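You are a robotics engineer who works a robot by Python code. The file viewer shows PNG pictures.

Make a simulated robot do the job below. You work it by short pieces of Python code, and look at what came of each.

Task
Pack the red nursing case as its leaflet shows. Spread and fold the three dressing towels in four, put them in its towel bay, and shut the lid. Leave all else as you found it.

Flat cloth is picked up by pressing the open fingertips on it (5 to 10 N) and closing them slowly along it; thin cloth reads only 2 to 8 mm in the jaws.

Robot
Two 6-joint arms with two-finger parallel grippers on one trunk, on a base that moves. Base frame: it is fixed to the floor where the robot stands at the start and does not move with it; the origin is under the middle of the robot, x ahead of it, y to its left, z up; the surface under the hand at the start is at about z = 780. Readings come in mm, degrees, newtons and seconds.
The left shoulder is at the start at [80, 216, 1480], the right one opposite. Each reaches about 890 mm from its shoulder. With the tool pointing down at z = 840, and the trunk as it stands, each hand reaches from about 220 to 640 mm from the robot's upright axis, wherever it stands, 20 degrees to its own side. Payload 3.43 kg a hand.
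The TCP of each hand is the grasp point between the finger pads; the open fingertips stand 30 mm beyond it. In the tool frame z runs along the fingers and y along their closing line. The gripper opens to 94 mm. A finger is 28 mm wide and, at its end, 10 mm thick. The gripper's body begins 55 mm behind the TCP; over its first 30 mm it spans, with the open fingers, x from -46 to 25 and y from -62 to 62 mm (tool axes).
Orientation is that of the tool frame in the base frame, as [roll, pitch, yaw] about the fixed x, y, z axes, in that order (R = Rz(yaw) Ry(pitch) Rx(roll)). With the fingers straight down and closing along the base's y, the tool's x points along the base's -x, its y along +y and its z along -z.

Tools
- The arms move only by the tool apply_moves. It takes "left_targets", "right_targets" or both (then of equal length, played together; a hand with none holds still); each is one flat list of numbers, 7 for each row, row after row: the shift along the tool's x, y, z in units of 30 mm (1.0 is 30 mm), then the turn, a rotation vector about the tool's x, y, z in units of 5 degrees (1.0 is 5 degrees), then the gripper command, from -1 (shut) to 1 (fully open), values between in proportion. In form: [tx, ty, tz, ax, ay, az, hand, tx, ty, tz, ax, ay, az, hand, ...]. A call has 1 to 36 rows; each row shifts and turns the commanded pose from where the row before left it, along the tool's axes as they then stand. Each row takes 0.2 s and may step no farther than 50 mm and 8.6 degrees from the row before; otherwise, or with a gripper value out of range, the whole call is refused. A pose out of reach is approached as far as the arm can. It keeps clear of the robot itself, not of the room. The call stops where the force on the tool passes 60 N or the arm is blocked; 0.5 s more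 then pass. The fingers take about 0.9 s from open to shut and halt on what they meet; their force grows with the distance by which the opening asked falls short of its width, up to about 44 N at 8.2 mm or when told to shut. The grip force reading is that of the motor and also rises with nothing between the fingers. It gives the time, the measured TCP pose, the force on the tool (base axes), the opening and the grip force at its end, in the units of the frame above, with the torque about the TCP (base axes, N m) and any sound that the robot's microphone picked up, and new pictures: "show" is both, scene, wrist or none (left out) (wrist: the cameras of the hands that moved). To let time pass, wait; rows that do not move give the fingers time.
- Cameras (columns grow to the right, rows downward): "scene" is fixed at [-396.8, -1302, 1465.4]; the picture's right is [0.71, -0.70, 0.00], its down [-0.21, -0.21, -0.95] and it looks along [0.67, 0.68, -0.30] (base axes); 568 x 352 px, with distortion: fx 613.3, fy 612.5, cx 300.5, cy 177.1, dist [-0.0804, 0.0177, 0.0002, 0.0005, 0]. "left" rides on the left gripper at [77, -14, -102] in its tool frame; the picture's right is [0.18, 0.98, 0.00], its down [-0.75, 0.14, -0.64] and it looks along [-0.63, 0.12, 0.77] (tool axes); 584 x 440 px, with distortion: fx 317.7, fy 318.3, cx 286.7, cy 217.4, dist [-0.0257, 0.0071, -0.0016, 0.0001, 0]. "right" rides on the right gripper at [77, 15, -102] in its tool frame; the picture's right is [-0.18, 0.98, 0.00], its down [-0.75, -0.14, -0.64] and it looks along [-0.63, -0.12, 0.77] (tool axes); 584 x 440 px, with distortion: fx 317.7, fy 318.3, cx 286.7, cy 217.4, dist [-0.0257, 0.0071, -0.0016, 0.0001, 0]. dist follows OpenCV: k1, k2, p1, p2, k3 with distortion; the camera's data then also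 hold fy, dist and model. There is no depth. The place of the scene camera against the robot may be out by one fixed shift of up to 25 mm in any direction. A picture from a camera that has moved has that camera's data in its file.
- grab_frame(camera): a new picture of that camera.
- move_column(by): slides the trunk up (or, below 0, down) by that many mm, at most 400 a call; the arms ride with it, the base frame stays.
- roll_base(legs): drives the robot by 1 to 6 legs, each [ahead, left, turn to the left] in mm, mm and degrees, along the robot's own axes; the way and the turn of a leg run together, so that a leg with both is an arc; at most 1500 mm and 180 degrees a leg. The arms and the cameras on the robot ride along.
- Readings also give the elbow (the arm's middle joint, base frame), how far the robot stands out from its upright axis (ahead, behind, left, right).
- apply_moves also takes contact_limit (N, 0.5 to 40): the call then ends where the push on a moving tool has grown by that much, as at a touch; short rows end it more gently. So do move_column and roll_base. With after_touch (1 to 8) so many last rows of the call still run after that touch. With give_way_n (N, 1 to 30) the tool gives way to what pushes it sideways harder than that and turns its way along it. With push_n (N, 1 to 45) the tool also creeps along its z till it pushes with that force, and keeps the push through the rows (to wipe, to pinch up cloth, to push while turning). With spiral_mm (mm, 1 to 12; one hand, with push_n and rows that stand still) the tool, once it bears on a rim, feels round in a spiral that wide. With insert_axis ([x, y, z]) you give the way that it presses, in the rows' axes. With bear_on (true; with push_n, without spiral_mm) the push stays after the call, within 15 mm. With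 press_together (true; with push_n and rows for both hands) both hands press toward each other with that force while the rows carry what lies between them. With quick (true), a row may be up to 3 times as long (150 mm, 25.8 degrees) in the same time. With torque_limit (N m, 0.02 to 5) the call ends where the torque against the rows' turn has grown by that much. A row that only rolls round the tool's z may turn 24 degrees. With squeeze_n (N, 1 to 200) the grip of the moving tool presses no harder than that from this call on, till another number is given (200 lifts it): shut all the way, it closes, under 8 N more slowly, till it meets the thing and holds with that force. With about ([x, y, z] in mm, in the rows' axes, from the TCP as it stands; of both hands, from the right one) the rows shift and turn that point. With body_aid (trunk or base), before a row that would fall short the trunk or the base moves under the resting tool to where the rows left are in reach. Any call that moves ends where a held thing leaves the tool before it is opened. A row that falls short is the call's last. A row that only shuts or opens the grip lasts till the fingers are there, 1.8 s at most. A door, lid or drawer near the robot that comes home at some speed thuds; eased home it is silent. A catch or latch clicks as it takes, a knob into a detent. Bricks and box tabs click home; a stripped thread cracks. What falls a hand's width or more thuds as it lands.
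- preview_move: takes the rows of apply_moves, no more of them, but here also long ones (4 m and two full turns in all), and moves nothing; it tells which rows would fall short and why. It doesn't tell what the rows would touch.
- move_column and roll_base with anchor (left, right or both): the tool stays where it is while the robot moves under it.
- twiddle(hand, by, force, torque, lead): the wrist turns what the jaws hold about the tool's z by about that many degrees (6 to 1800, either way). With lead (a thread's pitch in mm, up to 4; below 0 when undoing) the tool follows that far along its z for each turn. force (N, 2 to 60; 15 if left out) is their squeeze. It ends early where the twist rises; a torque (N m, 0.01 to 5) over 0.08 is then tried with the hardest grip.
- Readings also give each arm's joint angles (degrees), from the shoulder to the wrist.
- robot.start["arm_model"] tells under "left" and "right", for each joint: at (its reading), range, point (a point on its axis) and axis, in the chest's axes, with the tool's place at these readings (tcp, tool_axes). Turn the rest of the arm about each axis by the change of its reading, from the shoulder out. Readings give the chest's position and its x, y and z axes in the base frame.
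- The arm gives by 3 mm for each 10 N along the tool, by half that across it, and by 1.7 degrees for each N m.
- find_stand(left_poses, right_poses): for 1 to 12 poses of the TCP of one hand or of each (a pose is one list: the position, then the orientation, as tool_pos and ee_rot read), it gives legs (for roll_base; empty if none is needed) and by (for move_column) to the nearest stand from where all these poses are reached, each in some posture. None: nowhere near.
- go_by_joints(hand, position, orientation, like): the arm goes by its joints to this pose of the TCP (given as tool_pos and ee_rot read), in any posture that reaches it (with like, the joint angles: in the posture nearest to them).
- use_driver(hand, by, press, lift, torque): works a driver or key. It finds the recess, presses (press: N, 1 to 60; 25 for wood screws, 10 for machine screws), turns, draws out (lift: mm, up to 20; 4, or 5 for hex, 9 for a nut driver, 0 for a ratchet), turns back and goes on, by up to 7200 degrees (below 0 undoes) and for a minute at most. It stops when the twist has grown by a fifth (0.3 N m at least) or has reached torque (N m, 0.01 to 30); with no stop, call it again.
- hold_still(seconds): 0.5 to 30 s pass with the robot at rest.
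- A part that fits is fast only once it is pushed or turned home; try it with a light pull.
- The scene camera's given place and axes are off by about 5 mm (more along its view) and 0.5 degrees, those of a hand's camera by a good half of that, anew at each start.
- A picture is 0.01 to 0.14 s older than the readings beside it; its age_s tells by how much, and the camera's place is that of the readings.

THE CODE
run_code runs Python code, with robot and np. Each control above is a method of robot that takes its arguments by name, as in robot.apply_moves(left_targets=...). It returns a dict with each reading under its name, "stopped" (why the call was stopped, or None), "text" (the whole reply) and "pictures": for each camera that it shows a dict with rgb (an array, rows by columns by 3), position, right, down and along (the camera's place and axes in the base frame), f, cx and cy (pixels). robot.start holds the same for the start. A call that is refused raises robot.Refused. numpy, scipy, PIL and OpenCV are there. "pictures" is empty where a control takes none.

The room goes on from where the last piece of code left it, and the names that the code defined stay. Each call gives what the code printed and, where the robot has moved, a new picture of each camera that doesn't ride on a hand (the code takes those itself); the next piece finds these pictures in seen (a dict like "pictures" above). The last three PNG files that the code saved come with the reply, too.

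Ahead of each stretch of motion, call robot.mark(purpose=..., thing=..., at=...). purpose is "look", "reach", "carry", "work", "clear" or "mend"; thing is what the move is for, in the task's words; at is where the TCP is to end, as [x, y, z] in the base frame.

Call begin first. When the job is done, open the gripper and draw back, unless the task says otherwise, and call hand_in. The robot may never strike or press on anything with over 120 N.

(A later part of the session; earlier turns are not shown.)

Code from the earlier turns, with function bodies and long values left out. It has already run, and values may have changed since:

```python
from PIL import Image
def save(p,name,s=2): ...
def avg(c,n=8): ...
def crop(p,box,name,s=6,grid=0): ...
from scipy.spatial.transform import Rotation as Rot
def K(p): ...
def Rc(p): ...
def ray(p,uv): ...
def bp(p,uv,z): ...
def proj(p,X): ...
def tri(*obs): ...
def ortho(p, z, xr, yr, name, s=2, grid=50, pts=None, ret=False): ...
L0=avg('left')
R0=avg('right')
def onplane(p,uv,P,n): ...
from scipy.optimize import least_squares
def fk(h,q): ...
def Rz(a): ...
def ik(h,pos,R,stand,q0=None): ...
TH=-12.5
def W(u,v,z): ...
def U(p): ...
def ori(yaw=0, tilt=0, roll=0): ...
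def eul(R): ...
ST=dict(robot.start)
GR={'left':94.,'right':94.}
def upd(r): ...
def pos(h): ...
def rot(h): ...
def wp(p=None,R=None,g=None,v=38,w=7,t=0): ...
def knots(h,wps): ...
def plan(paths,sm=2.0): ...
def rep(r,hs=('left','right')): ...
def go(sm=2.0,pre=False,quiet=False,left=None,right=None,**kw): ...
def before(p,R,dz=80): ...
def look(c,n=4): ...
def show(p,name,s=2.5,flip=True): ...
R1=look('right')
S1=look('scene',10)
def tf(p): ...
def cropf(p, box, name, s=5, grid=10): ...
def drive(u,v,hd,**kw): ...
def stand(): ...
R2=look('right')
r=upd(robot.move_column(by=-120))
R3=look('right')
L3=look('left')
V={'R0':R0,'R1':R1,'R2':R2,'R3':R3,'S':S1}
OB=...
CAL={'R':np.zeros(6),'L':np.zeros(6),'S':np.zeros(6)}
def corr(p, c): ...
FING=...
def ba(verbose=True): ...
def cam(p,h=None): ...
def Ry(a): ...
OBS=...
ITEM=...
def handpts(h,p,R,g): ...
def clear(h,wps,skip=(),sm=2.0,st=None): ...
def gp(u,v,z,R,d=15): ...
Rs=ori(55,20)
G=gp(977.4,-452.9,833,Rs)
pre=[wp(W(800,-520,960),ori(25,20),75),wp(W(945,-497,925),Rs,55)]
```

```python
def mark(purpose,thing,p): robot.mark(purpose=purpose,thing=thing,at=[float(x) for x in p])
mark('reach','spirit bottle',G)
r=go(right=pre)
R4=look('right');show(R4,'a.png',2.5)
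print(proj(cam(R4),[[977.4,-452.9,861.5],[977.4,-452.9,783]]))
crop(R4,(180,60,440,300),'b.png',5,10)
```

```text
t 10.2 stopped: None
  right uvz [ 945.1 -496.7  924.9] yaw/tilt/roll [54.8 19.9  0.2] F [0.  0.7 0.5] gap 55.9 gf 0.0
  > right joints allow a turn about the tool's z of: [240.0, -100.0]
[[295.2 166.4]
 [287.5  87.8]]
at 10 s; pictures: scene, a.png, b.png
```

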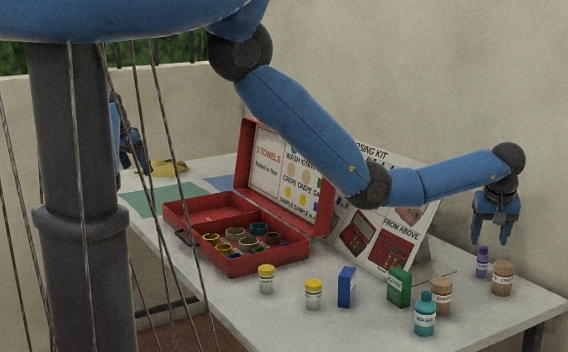

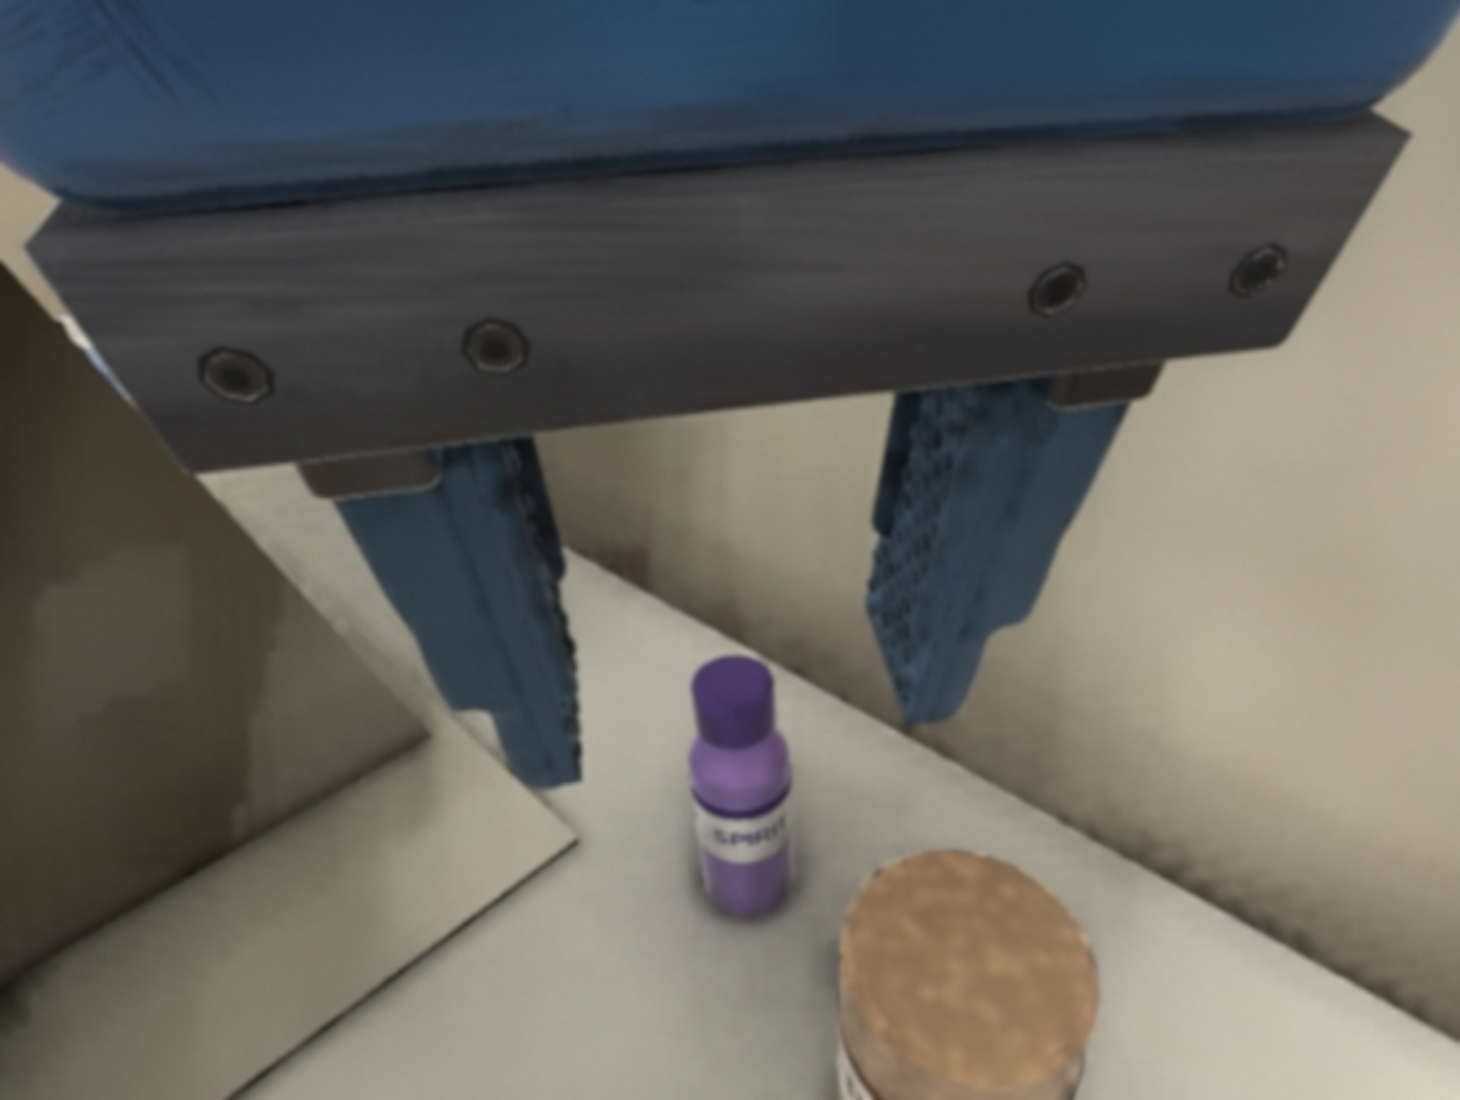

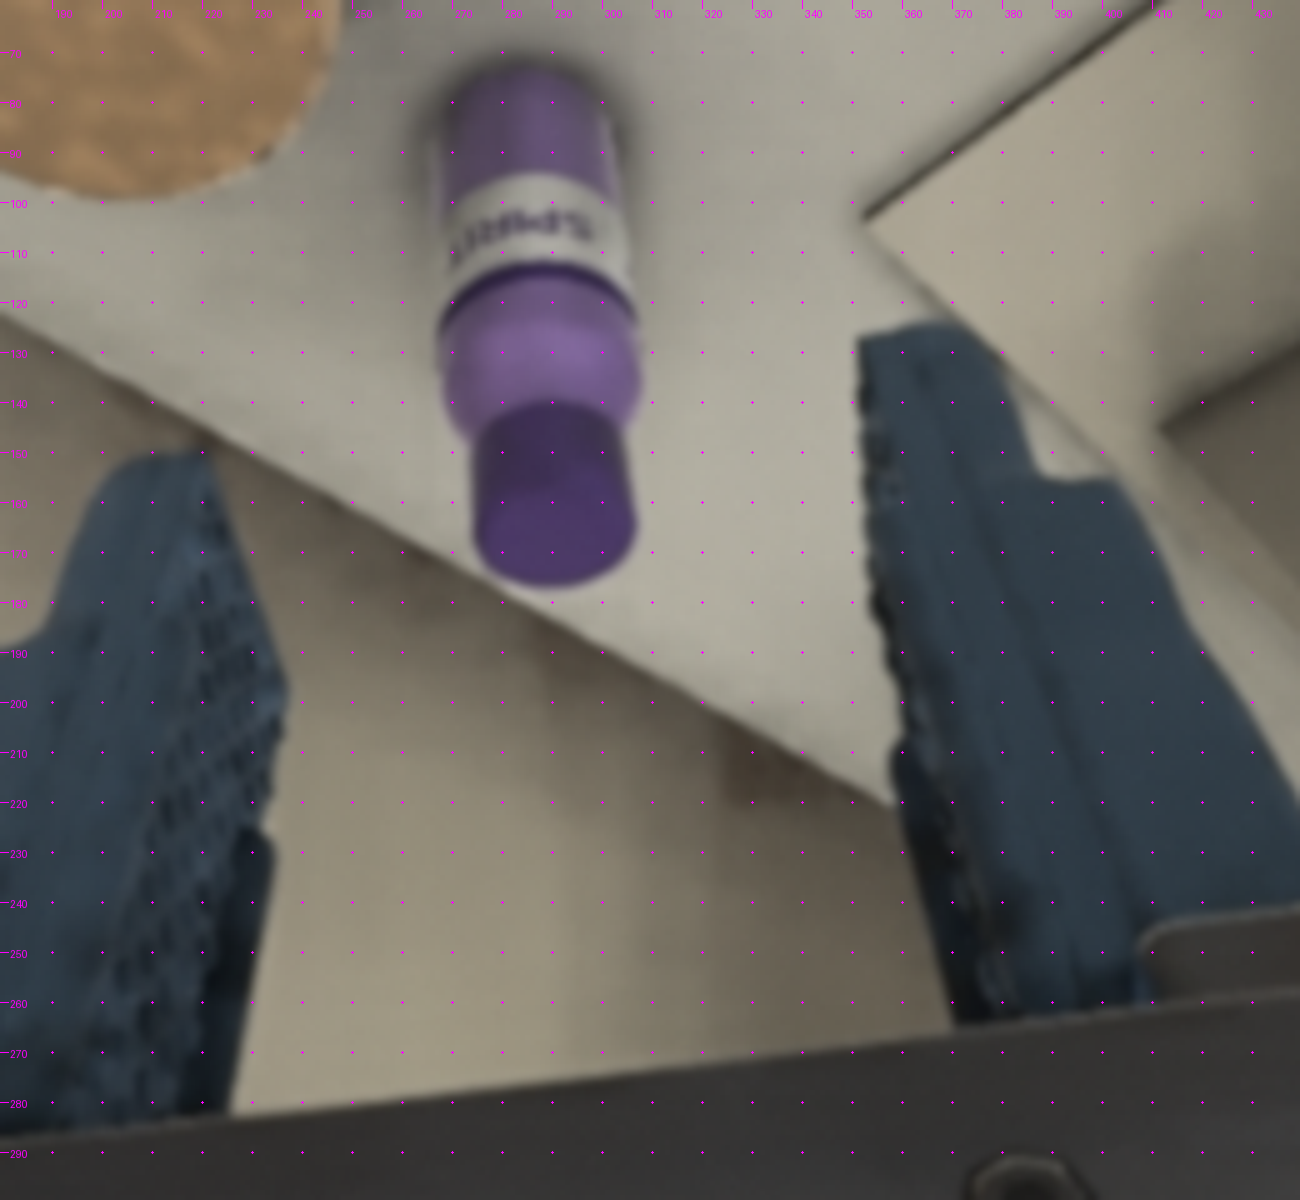

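```python
V['R4']=R4;OB['spirit']['R4']=(290.5,165.5);OB['crepe2']['R4']=(196.3,51.8)
PT=ba()
ortho(cam(R4),783,(750,1120),(-600,400),'a.png',1.5)
```

```text
R [-1.6, -1.31, 2.15, 0.18, -0.31, -0.07]
L [-2.25, -2.42, 3.3, -0.01, -0.09, 0.01]
S [-18.74, -6.3, 6.18, -0.15, 0.04, -0.05]
w 49.17488761238504
wash [ 685.9 -564.7  871.7]
crepe1 [ 773.  -520.3  854.3]
crepe2 [ 957.3 -537.8  853.4]
spirit [ 981.3 -453.2  858.4]
gFR [ 706.  -465.9  860.2]
gFL [ 711.  -415.3  857.1]
gBR [ 734.4 -468.5  858.5]
gBL [ 738.2 -416.9  857.2]
gbR [ 707.5 -467.   781.9]
gbL [ 709.9 -415.9  782.4]
dot [ 777.9 -330.3  819.1]
lc1 [ 772.1 -385.5  807.9]
lc2 [ 814.2 -386.5  881.4]
s1 [ 495.8 -238.2  843.6]
s2 [ 548.4 -356.6  842.6]
pN [ 594.2 -385.1  859.3]
pR [ 611.3 -404.7  859.7]
pF [ 652.3 -373.3  859. ]
pL [ 633.9 -352.3  858.6]
SsA [495.9  74.1 807.4]
Sio [642.3  -9.5 810.2]
[('gFL', 'R1', [-2.4, -1.6]), ('crepe2', 'R2', [-1.7, -0.1]), ('gFL', 'S', [0.2, -1.4]), ('fing', 'R', [-1.4, 0.2]), ('fing', 'L', [0.7, 1.3]), ('fing', 'L', [0.8, -2.4]), ('fing', 'L', [-4.1, -0.9]), ('fing', 'L', [-0.7, 1.5])]
at 10 s; pictures: a.png
```

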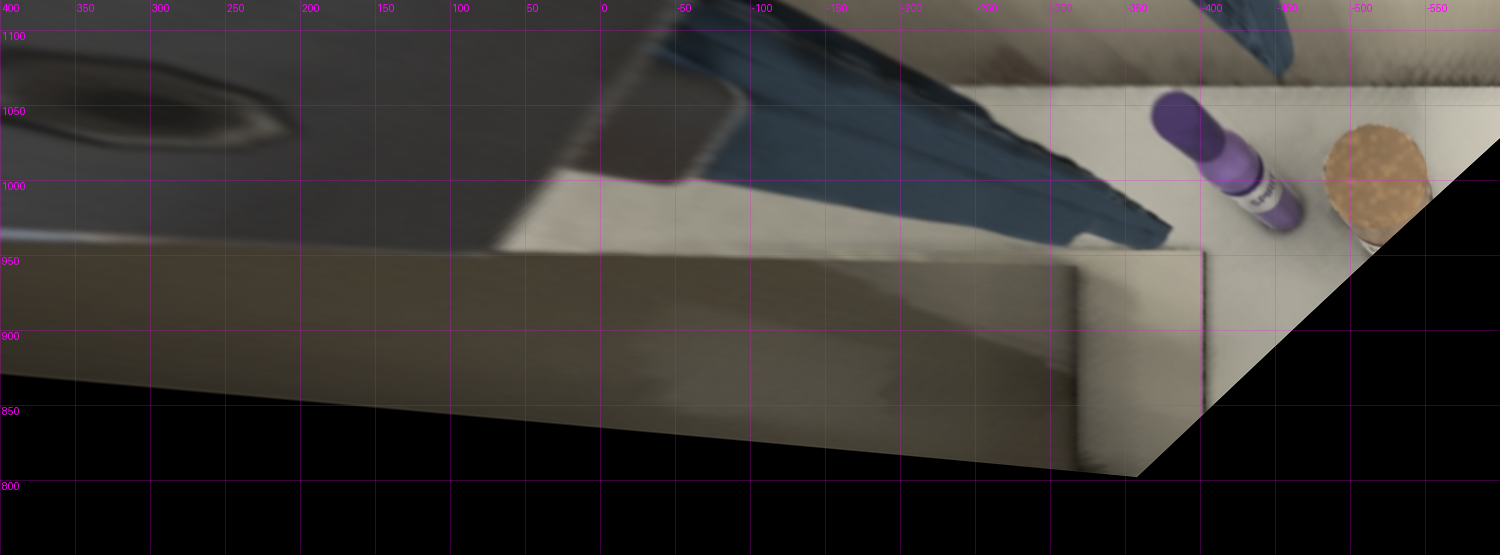

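```python
G=gp(981.3,-453.2,831,Rs)
path=[wp(G+[0,0,35]-10*Rs[:,2],Rs,55,v=30),wp(G,v=16)]
clear('right',path,skip=['spirit'])
r=go(right=path)
def grip(h,g,sq=None,**kw):
    k={h+'_targets':[0,0,0,0,0,0,float(g/47-1)]}
    if sq: k['squeeze_n']=sq
    r=upd(robot.apply_moves(**k,**kw));GR[h]=g;rep(r,[h]);return r
R5=look('right');show(R5,'a.png',2)
print(U(G))
```

```text
right 7 rows; ik err 0.0 {'leaflet': (33, 2, 74), 'crepe2': (30, 1, 2)} q [ 36.1  44.5   0.   35.9  19.1 -72.9 -70.4]
t 11.9 stopped: None
  right uvz [ 979.3 -457.2  844.9] yaw/tilt/roll [55.4 19.9 -0.3] F [1.7 1.9 0.5] gap 55.9 gf 0.0
  > right joints allow a turn about the tool's z of: [240.0, -100.0]
[ 978.4 -457.4  845.1]
at 12 s; pictures: scene, a.png
```

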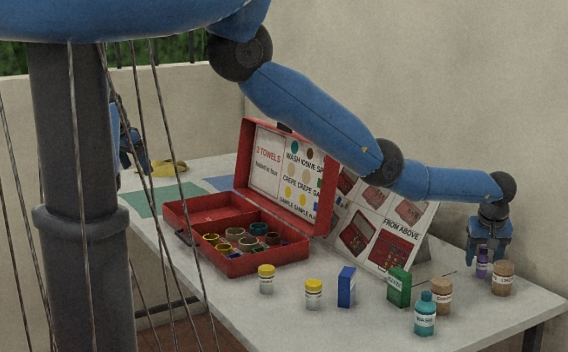

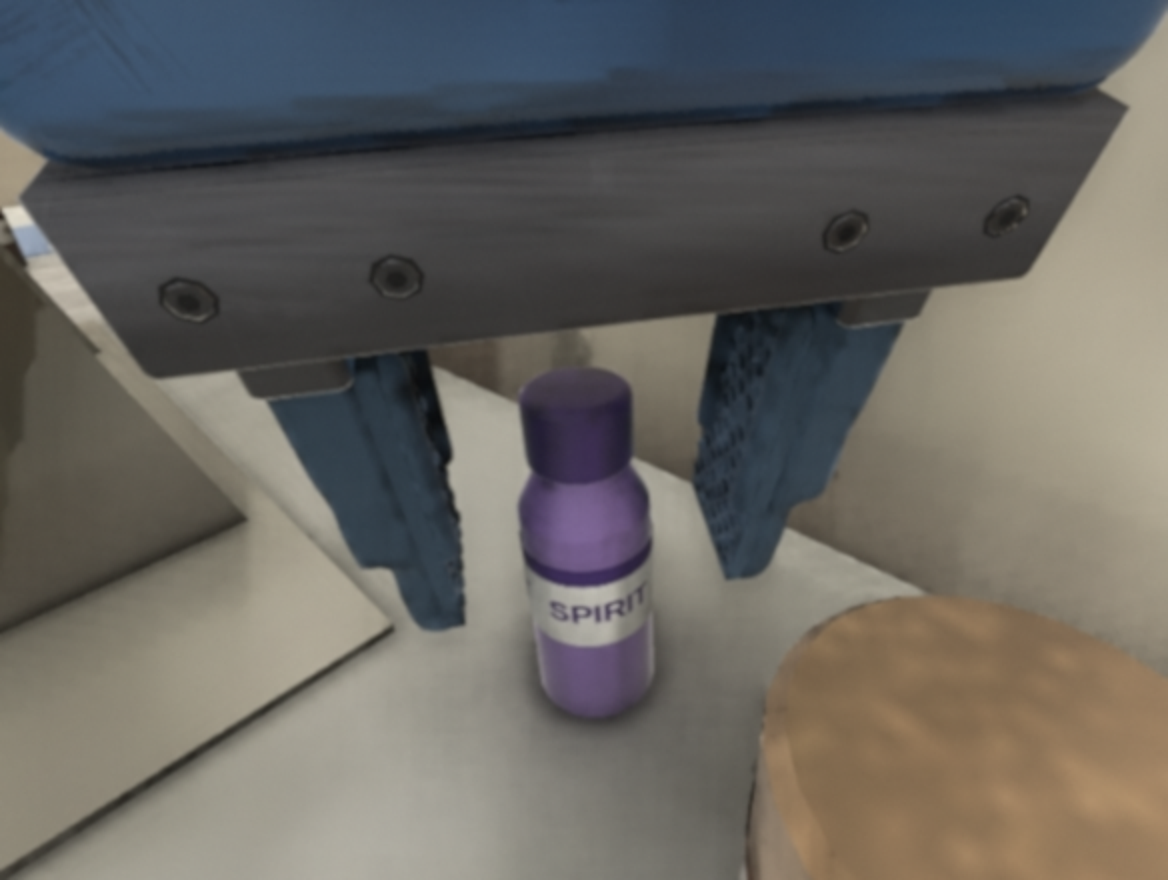

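```python
r=grip('right',0,22)
R6=look('right');show(R6,'a.png',2)
crop(R5,(220,60,360,280),'b.png',5,10)
crop(R6,(220,60,360,280),'c.png',5,10)
```

```text
t 13.7 stopped: None
  right uvz [ 978.6 -457.2  844.7] yaw/tilt/roll [55.5 20.2 -0.2] F [1.1 0.5 0. ] gap 26.5 gf 18.8
  > right joints allow a turn about the tool's z of: [240.0, -100.0]
at 14 s; pictures: scene, a.png, b.png, c.png
```

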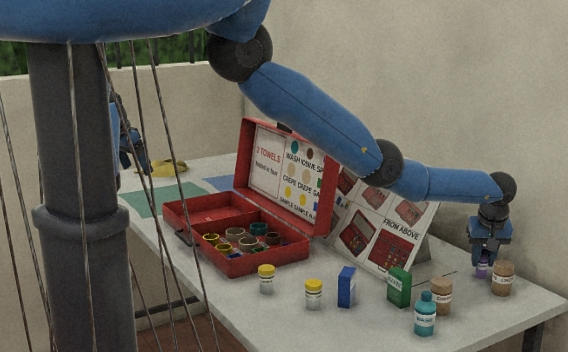

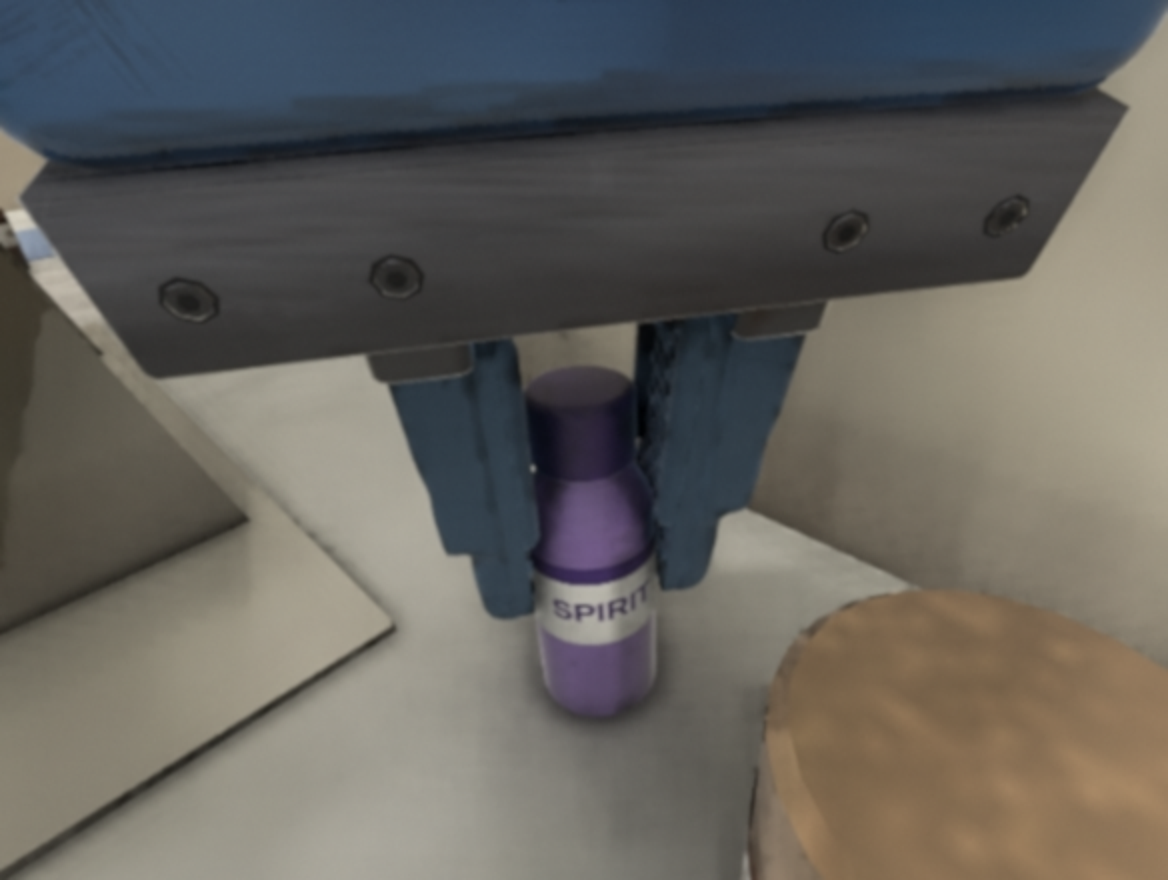

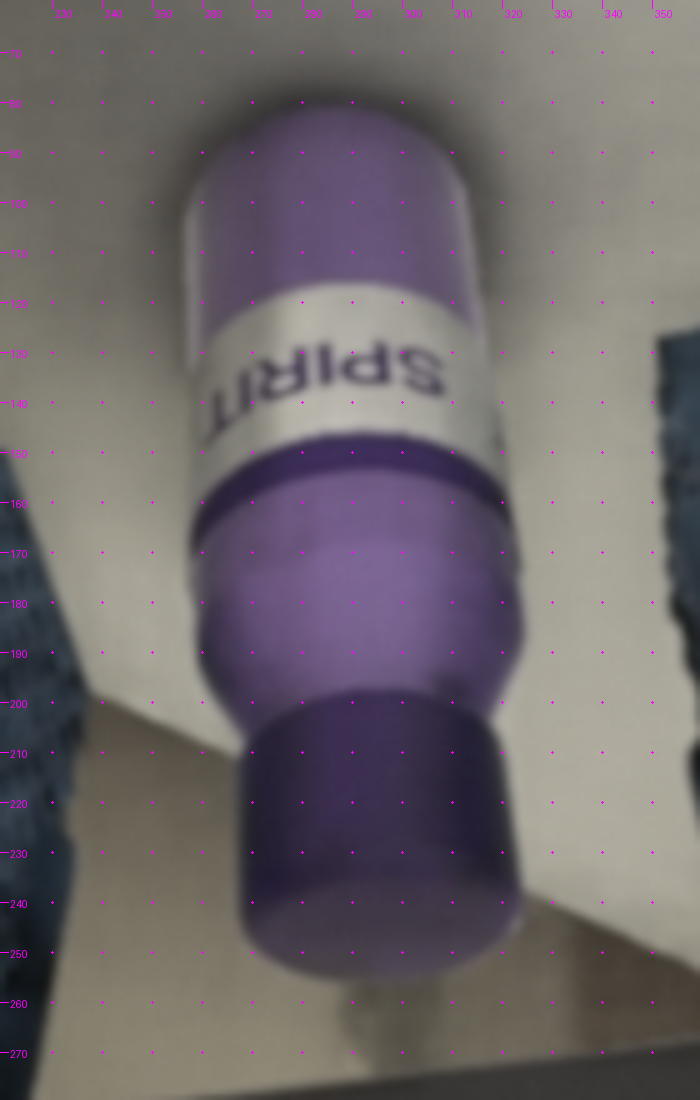

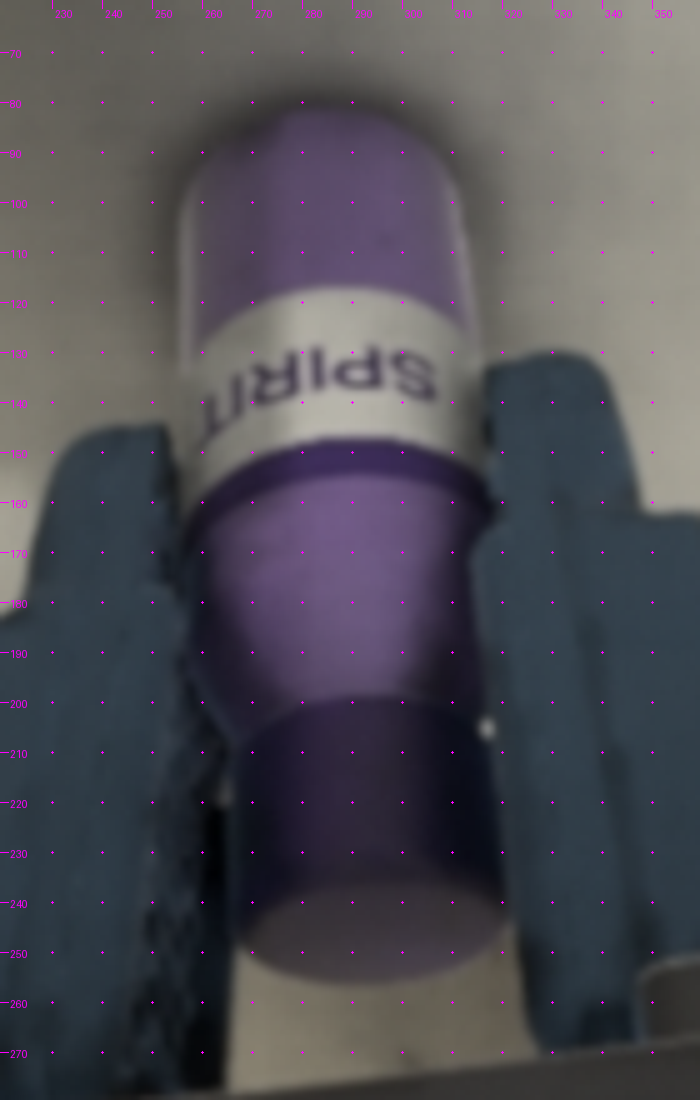

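```python
V['R5']=R5;OB['spirit']['R5']=(296,245.5)
PT=ba(False);print(PT['spirit'],CAL['R'])
top=bp(cam(R6),(293.5,246),PT['spirit'][2]);print(top)
HOLD=dict(b=R6['R'].T@(W(top[0],top[1],781)-R6['tcp']));print(HOLD)
ITEM.pop('spirit')
Rp=ori(0,20)
path=[wp(W(968,-472,905),Rs,v=28),wp(W(930,-510,960),ori(50,20)),wp(W(790,-490,965),ori(28,20),v=42),wp(W(615,-290,955),ori(10,20),v=42),wp(W(605,-87,935),Rp)]
clear('right',path);t=go(right=path,pre=True)
```

```text
[ 979.8 -454.6  861.5] [-1.9 -1.3  2.9  0.1 -0.3 -0.1]
[ 980.2 -455.   861.5]
{'b': array([19.4,  0.1, 60.7])}
right 22 rows; ik err 0.0 {'leaflet': (36, 2, 74), 'crepe2': (34, 0, 15)} q [ -36.1    4.8    0.   115.1  -18.5 -109.    53.5]
22 every row is in reach
at 14 s; pictures: scene
```

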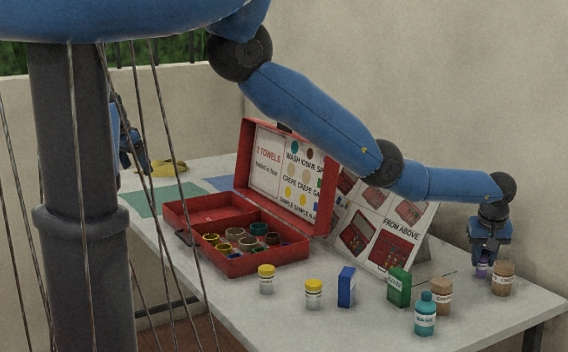

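```python
mark('carry','spirit bottle',W(637,-87,848))
r=go(right=path)
R7=look('right',6);show(R7,'a.png',2)
ortho(cam(R7),809,(450,760),(-200,180),'b.png',4,25)
```

```text
t 18.6 stopped: None
  right uvz [606.9 -84.9 934.6] yaw/tilt/roll [-0.6 19.9  0.1] F [-0.5 -0.3 -1.7] gap 26.5 gf 18.1
  > right joints allow a turn about the tool's z of: [110.0, -220.0]
at 19 s; pictures: scene, a.png, b.png
```

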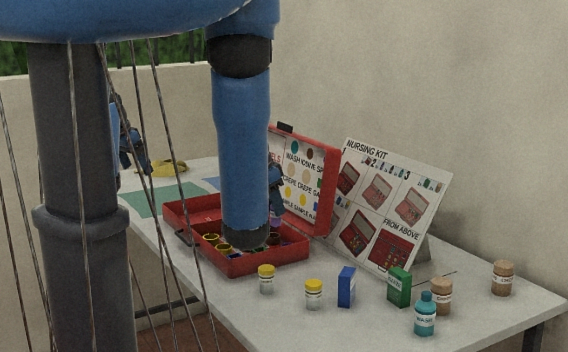

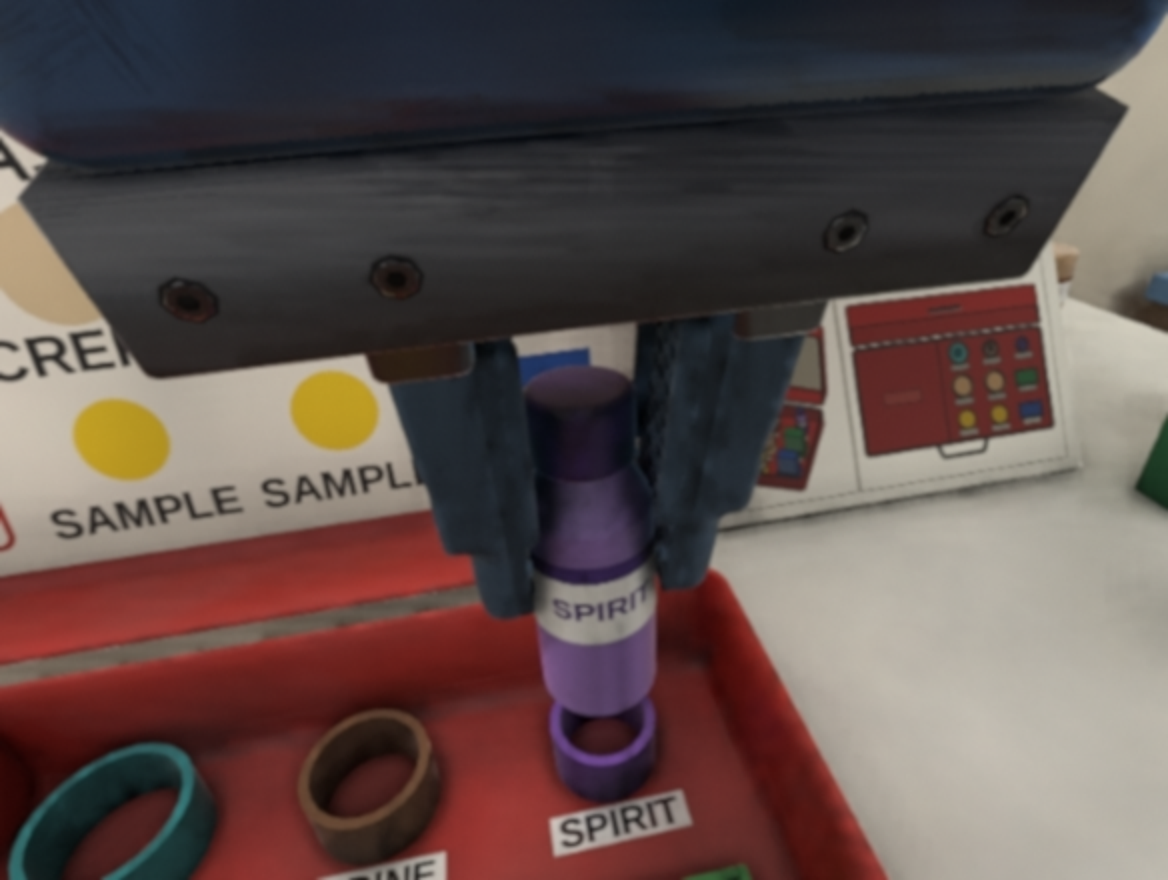

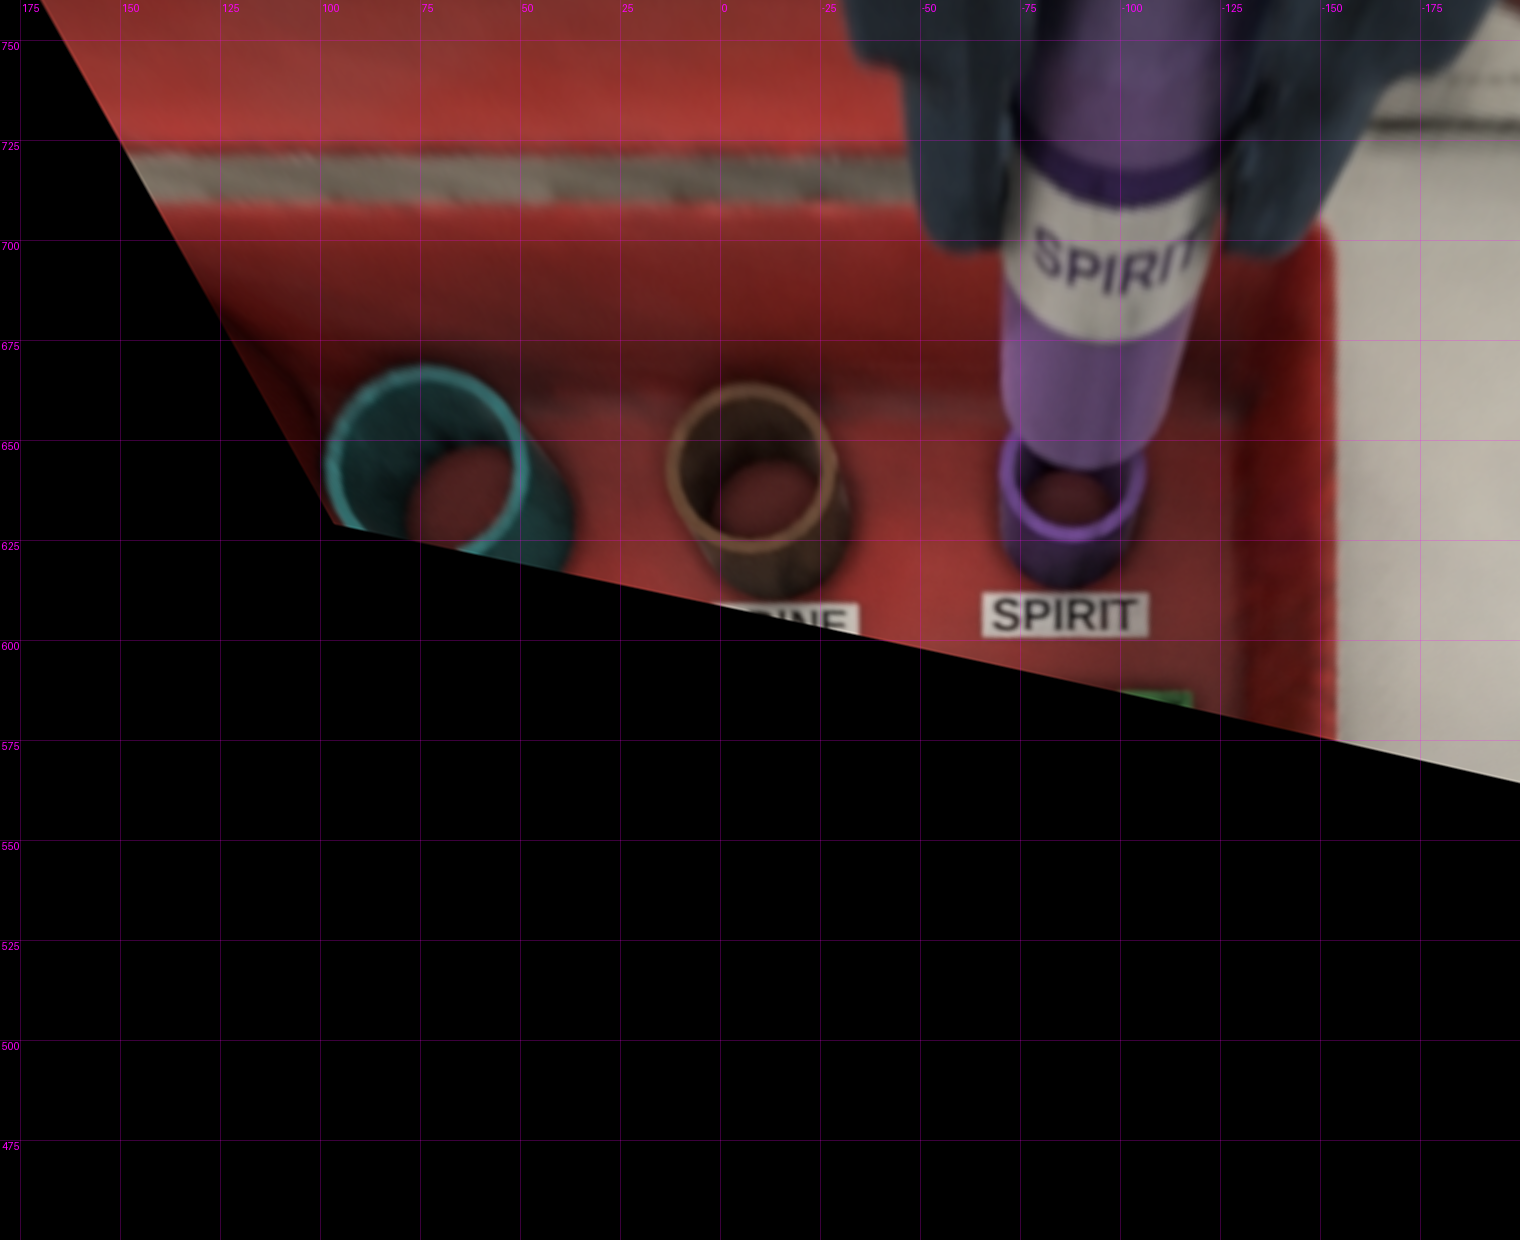

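```python
ortho(cam(R0),809,(450,690),(-150,130),'a.png',5,20)
ortho(cam(R1),809,(550,690),(-150,30),'b.png',5,20)
ortho(cam(R7),809,(590,690),(-150,130),'c.png',5,20)
```

```text
at 19 s; pictures: a.png, b.png, c.png
```

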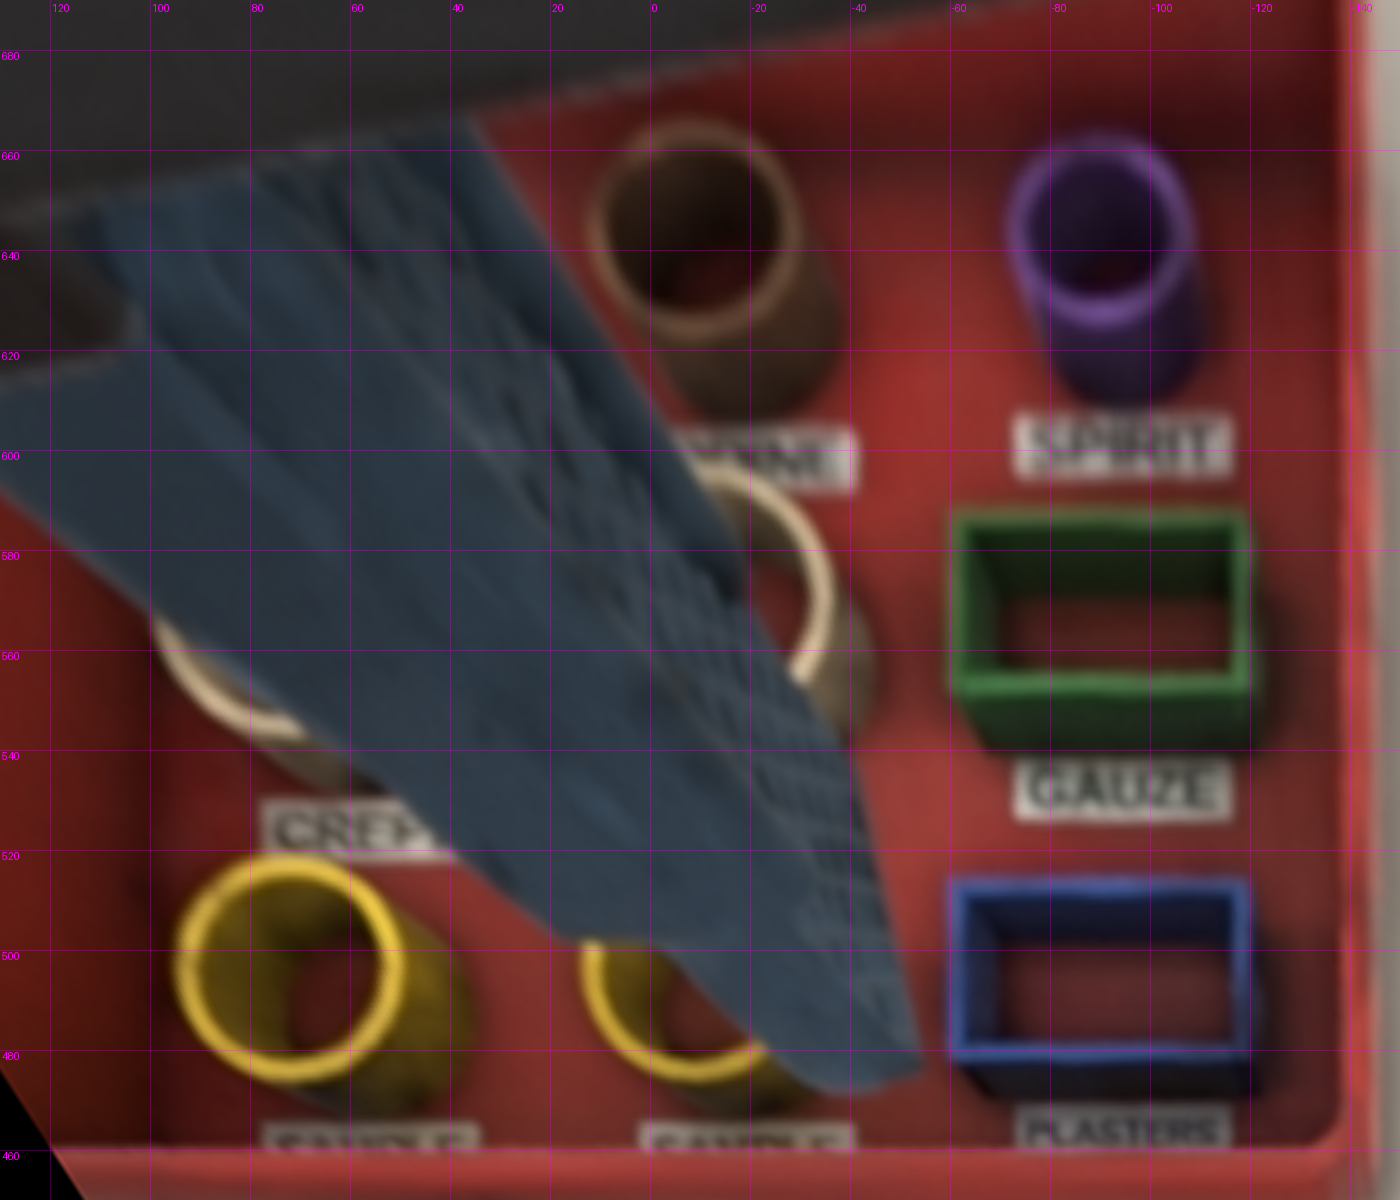

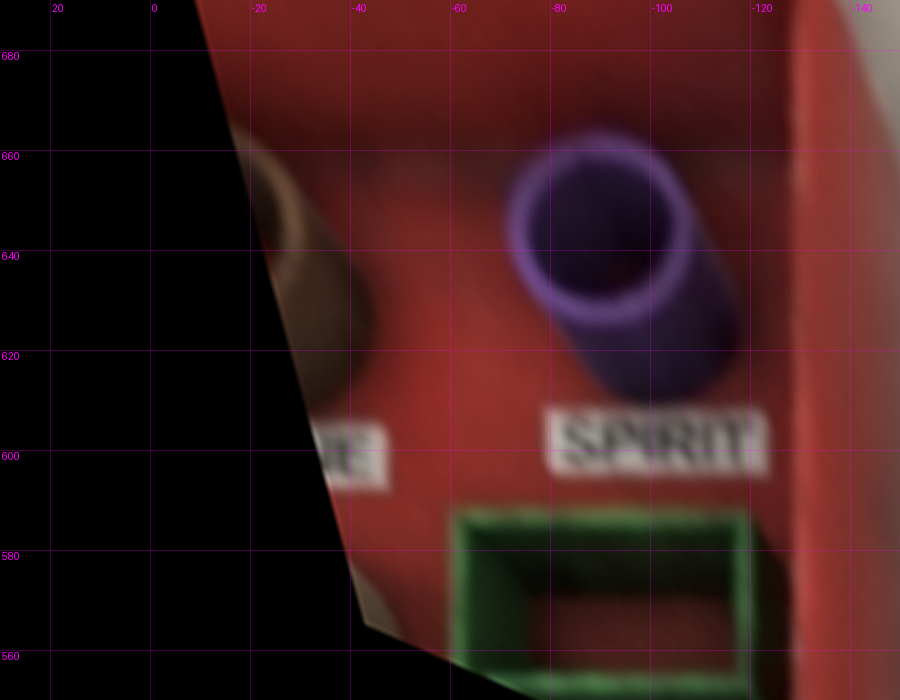

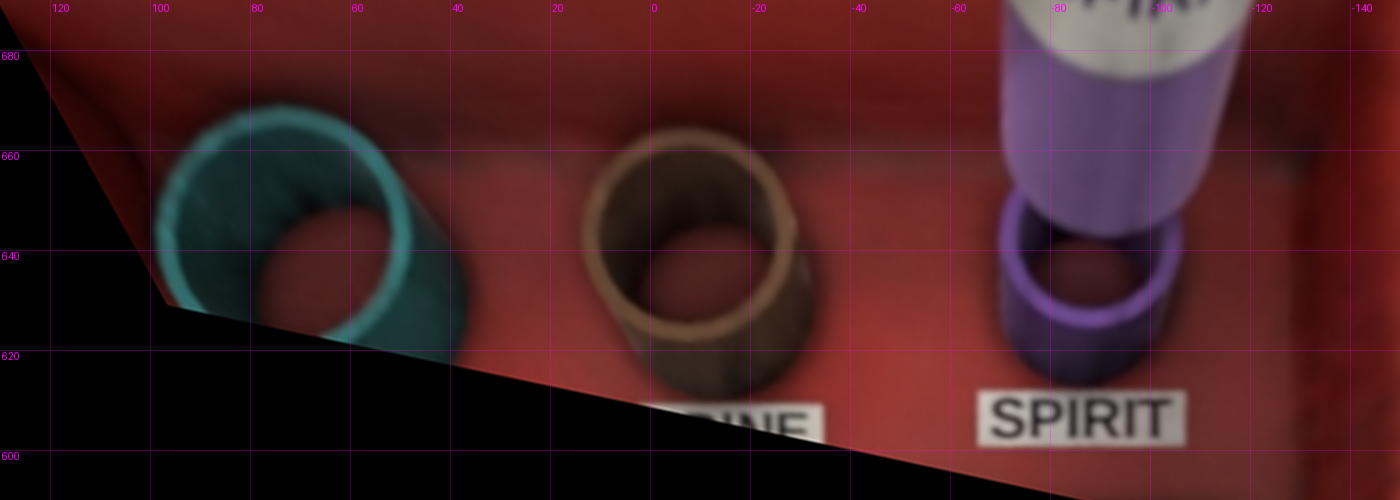

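```python
def circ(c,r,n=60,Rm=np.eye(3)):
    a=np.linspace(0,2*np.pi,n);return np.array(c)+np.stack([r*np.cos(a),r*np.sin(a),0*a],1)@Rm.T
def over(p,curves,box,name,s=5,flip=True):
    from PIL import ImageDraw
    q=cam(p);im=Image.fromarray(p['rgb']).crop(box);im=im.resize((int(im.width*s),int(im.height*s)),Image.BICUBIC);d=ImageDraw.Draw(im)
    cols=[(0,255,0),(255,255,0),(0,255,255),(255,128,0),(255,0,255),(255,255,255)]
    for i,c in enumerate(curves):
        uv=(proj(q,c)-box[:2]+.5)*s
        for x,y in uv: d.ellipse([x-1,y-1,x+1,y+1],fill=cols[i%6])
    (im.rotate(180) if flip else im).save(name)
def tcp_for(u,v,z,R): return W(u,v,z)-R@HOLD['b']
def base_now(h='right'): return U(pos(h)+rot(h)@HOLD['b'])
Rp=ori(0,20.2)
r=go(right=[wp(tcp_for(640,-88.3,835,Rp),Rp,v=25),wp(tcp_for(643,-88.3,815,Rp),v=12)])
R8=look('right',6);b=base_now();print(b)
over(R8,[circ(b,14.3),circ([643,-88.3,809],18),circ(b+[0,0,80.5],9.7)],(220,30,360,280),'a.png')
ortho(cam(R8),809,(590,690),(-150,130),'c.png',5,20)
```

```text
t 20.1 stopped: None
  right uvz [640.2 -88.3 878.9] yaw/tilt/roll [ 0.1 20.4 -0.1] F [ 1.1 -0.9 -0.7] gap 26.5 gf 18.4
  > right joints allow a turn about the tool's z of: [120.0, -220.0]
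[643.2 -88.3 815.2]
at 20 s; pictures: scene, a.png, c.png
```

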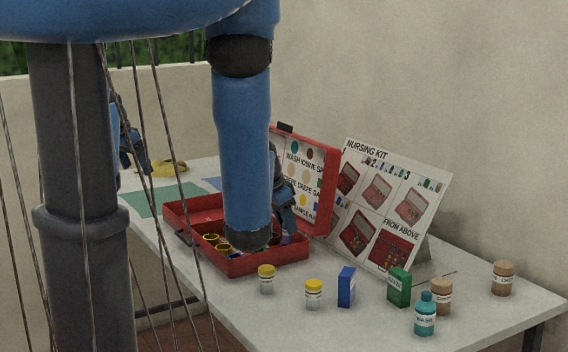

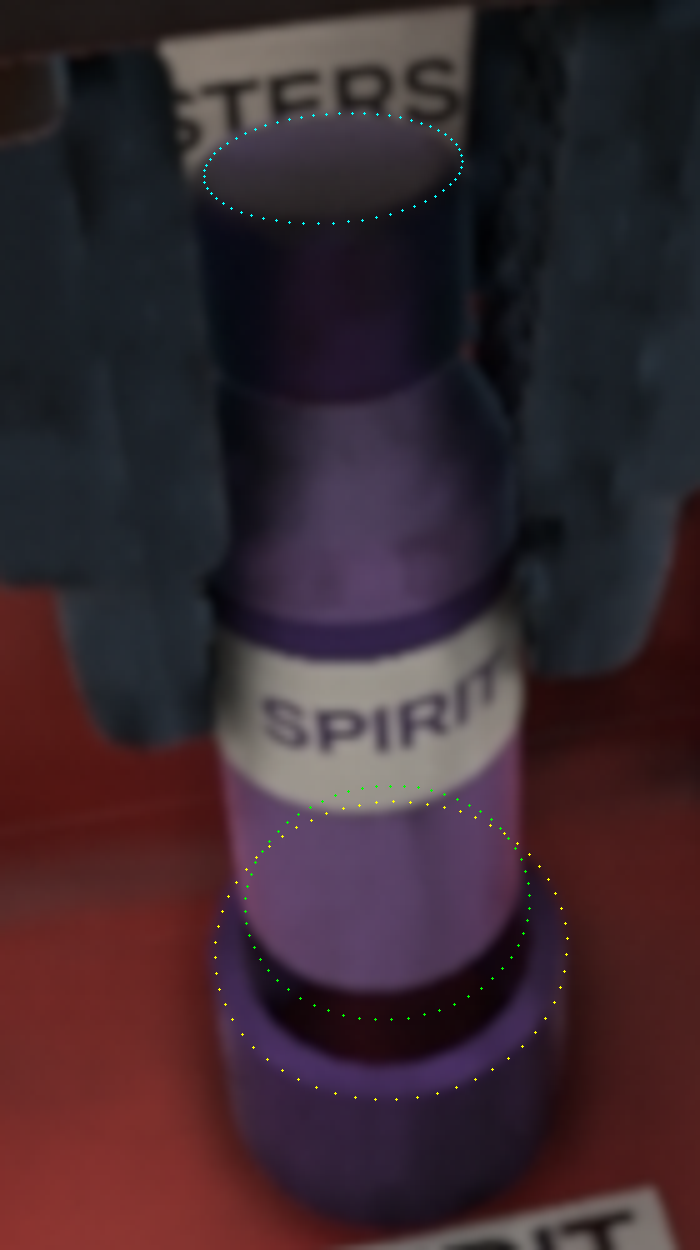

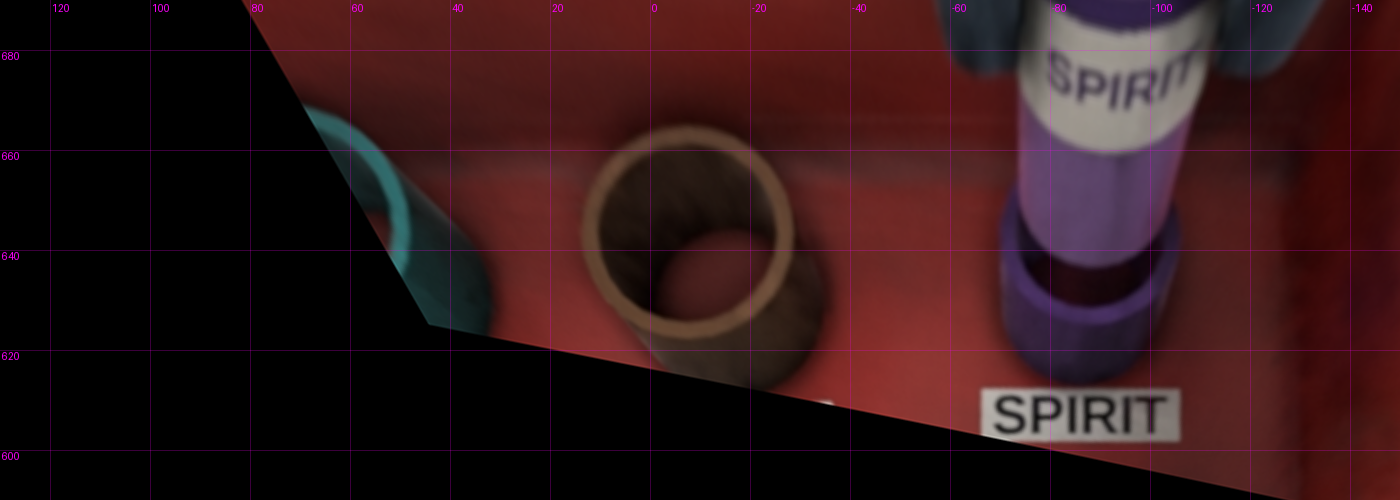

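```python
r=go(right=[wp(pos('right')+W(0,0,-35),v=5)],contact_limit=7,sm=1)
print(base_now())
R9=look('right');b=base_now()
over(R9,[circ(b,14.3),circ([643,-88.3,809],18),circ(b+[0,0,80.5],9.7)],(220,30,360,280),'a.png',4)
```

```text
t 22.3 stopped: stopped in row 8 (right hand): the force on the tool changed by as much as was asked; the commanded pose now lies on the row's line, as far along as the tool got
  right uvz [639.9 -88.9 849.5] yaw/tilt/roll [ 0.1 20.3 -0.2] F [-2.6 -0.9  0.8] gap 26.5 gf 18.6
  > right joints allow a turn about the tool's z of: [110.0, -220.0]
  > stopped in row 8 (right hand): the force on the tool changed by as much as was asked; the commanded pose now lies on the row's line, as far along as the tool got
[642.8 -89.  785.8]
at 22 s; pictures: scene, a.png
```

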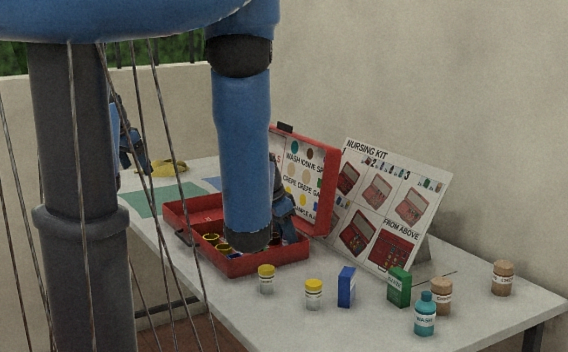

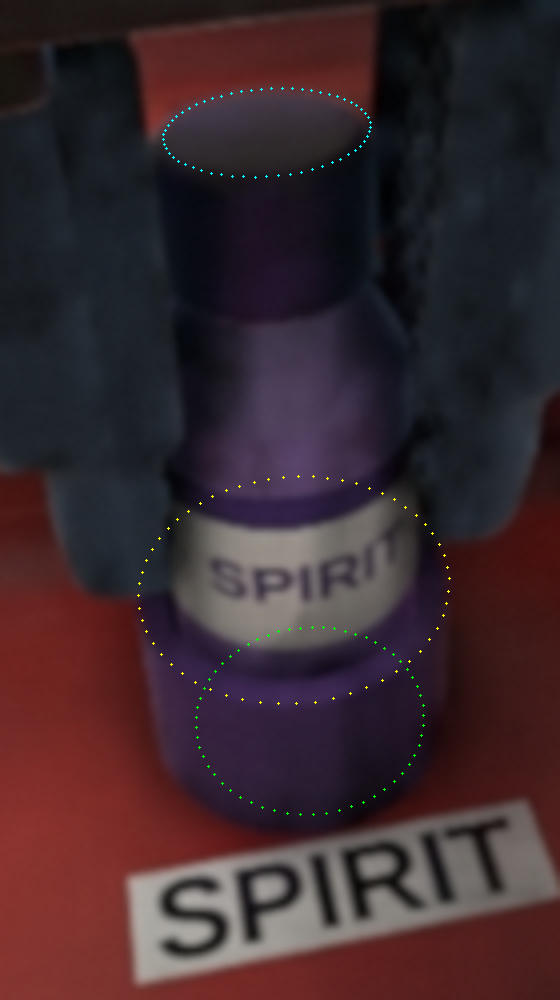

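```python
cropf(R6,(480,230,584,380),'a.png',8,20);cropf(R4,(480,220,584,380),'b.png',7,20)
print(bp(cam(R6),(582,330),820),bp(cam(R6),(575,335),782),cam(R6)['position'])
show(L3,'c.png',2)
```

```text
[947.6 412.2 820. ] [992.7 926.  782. ] [ 908.  -535.2  911.8]
at 22 s; pictures: a.png, b.png, c.png
```

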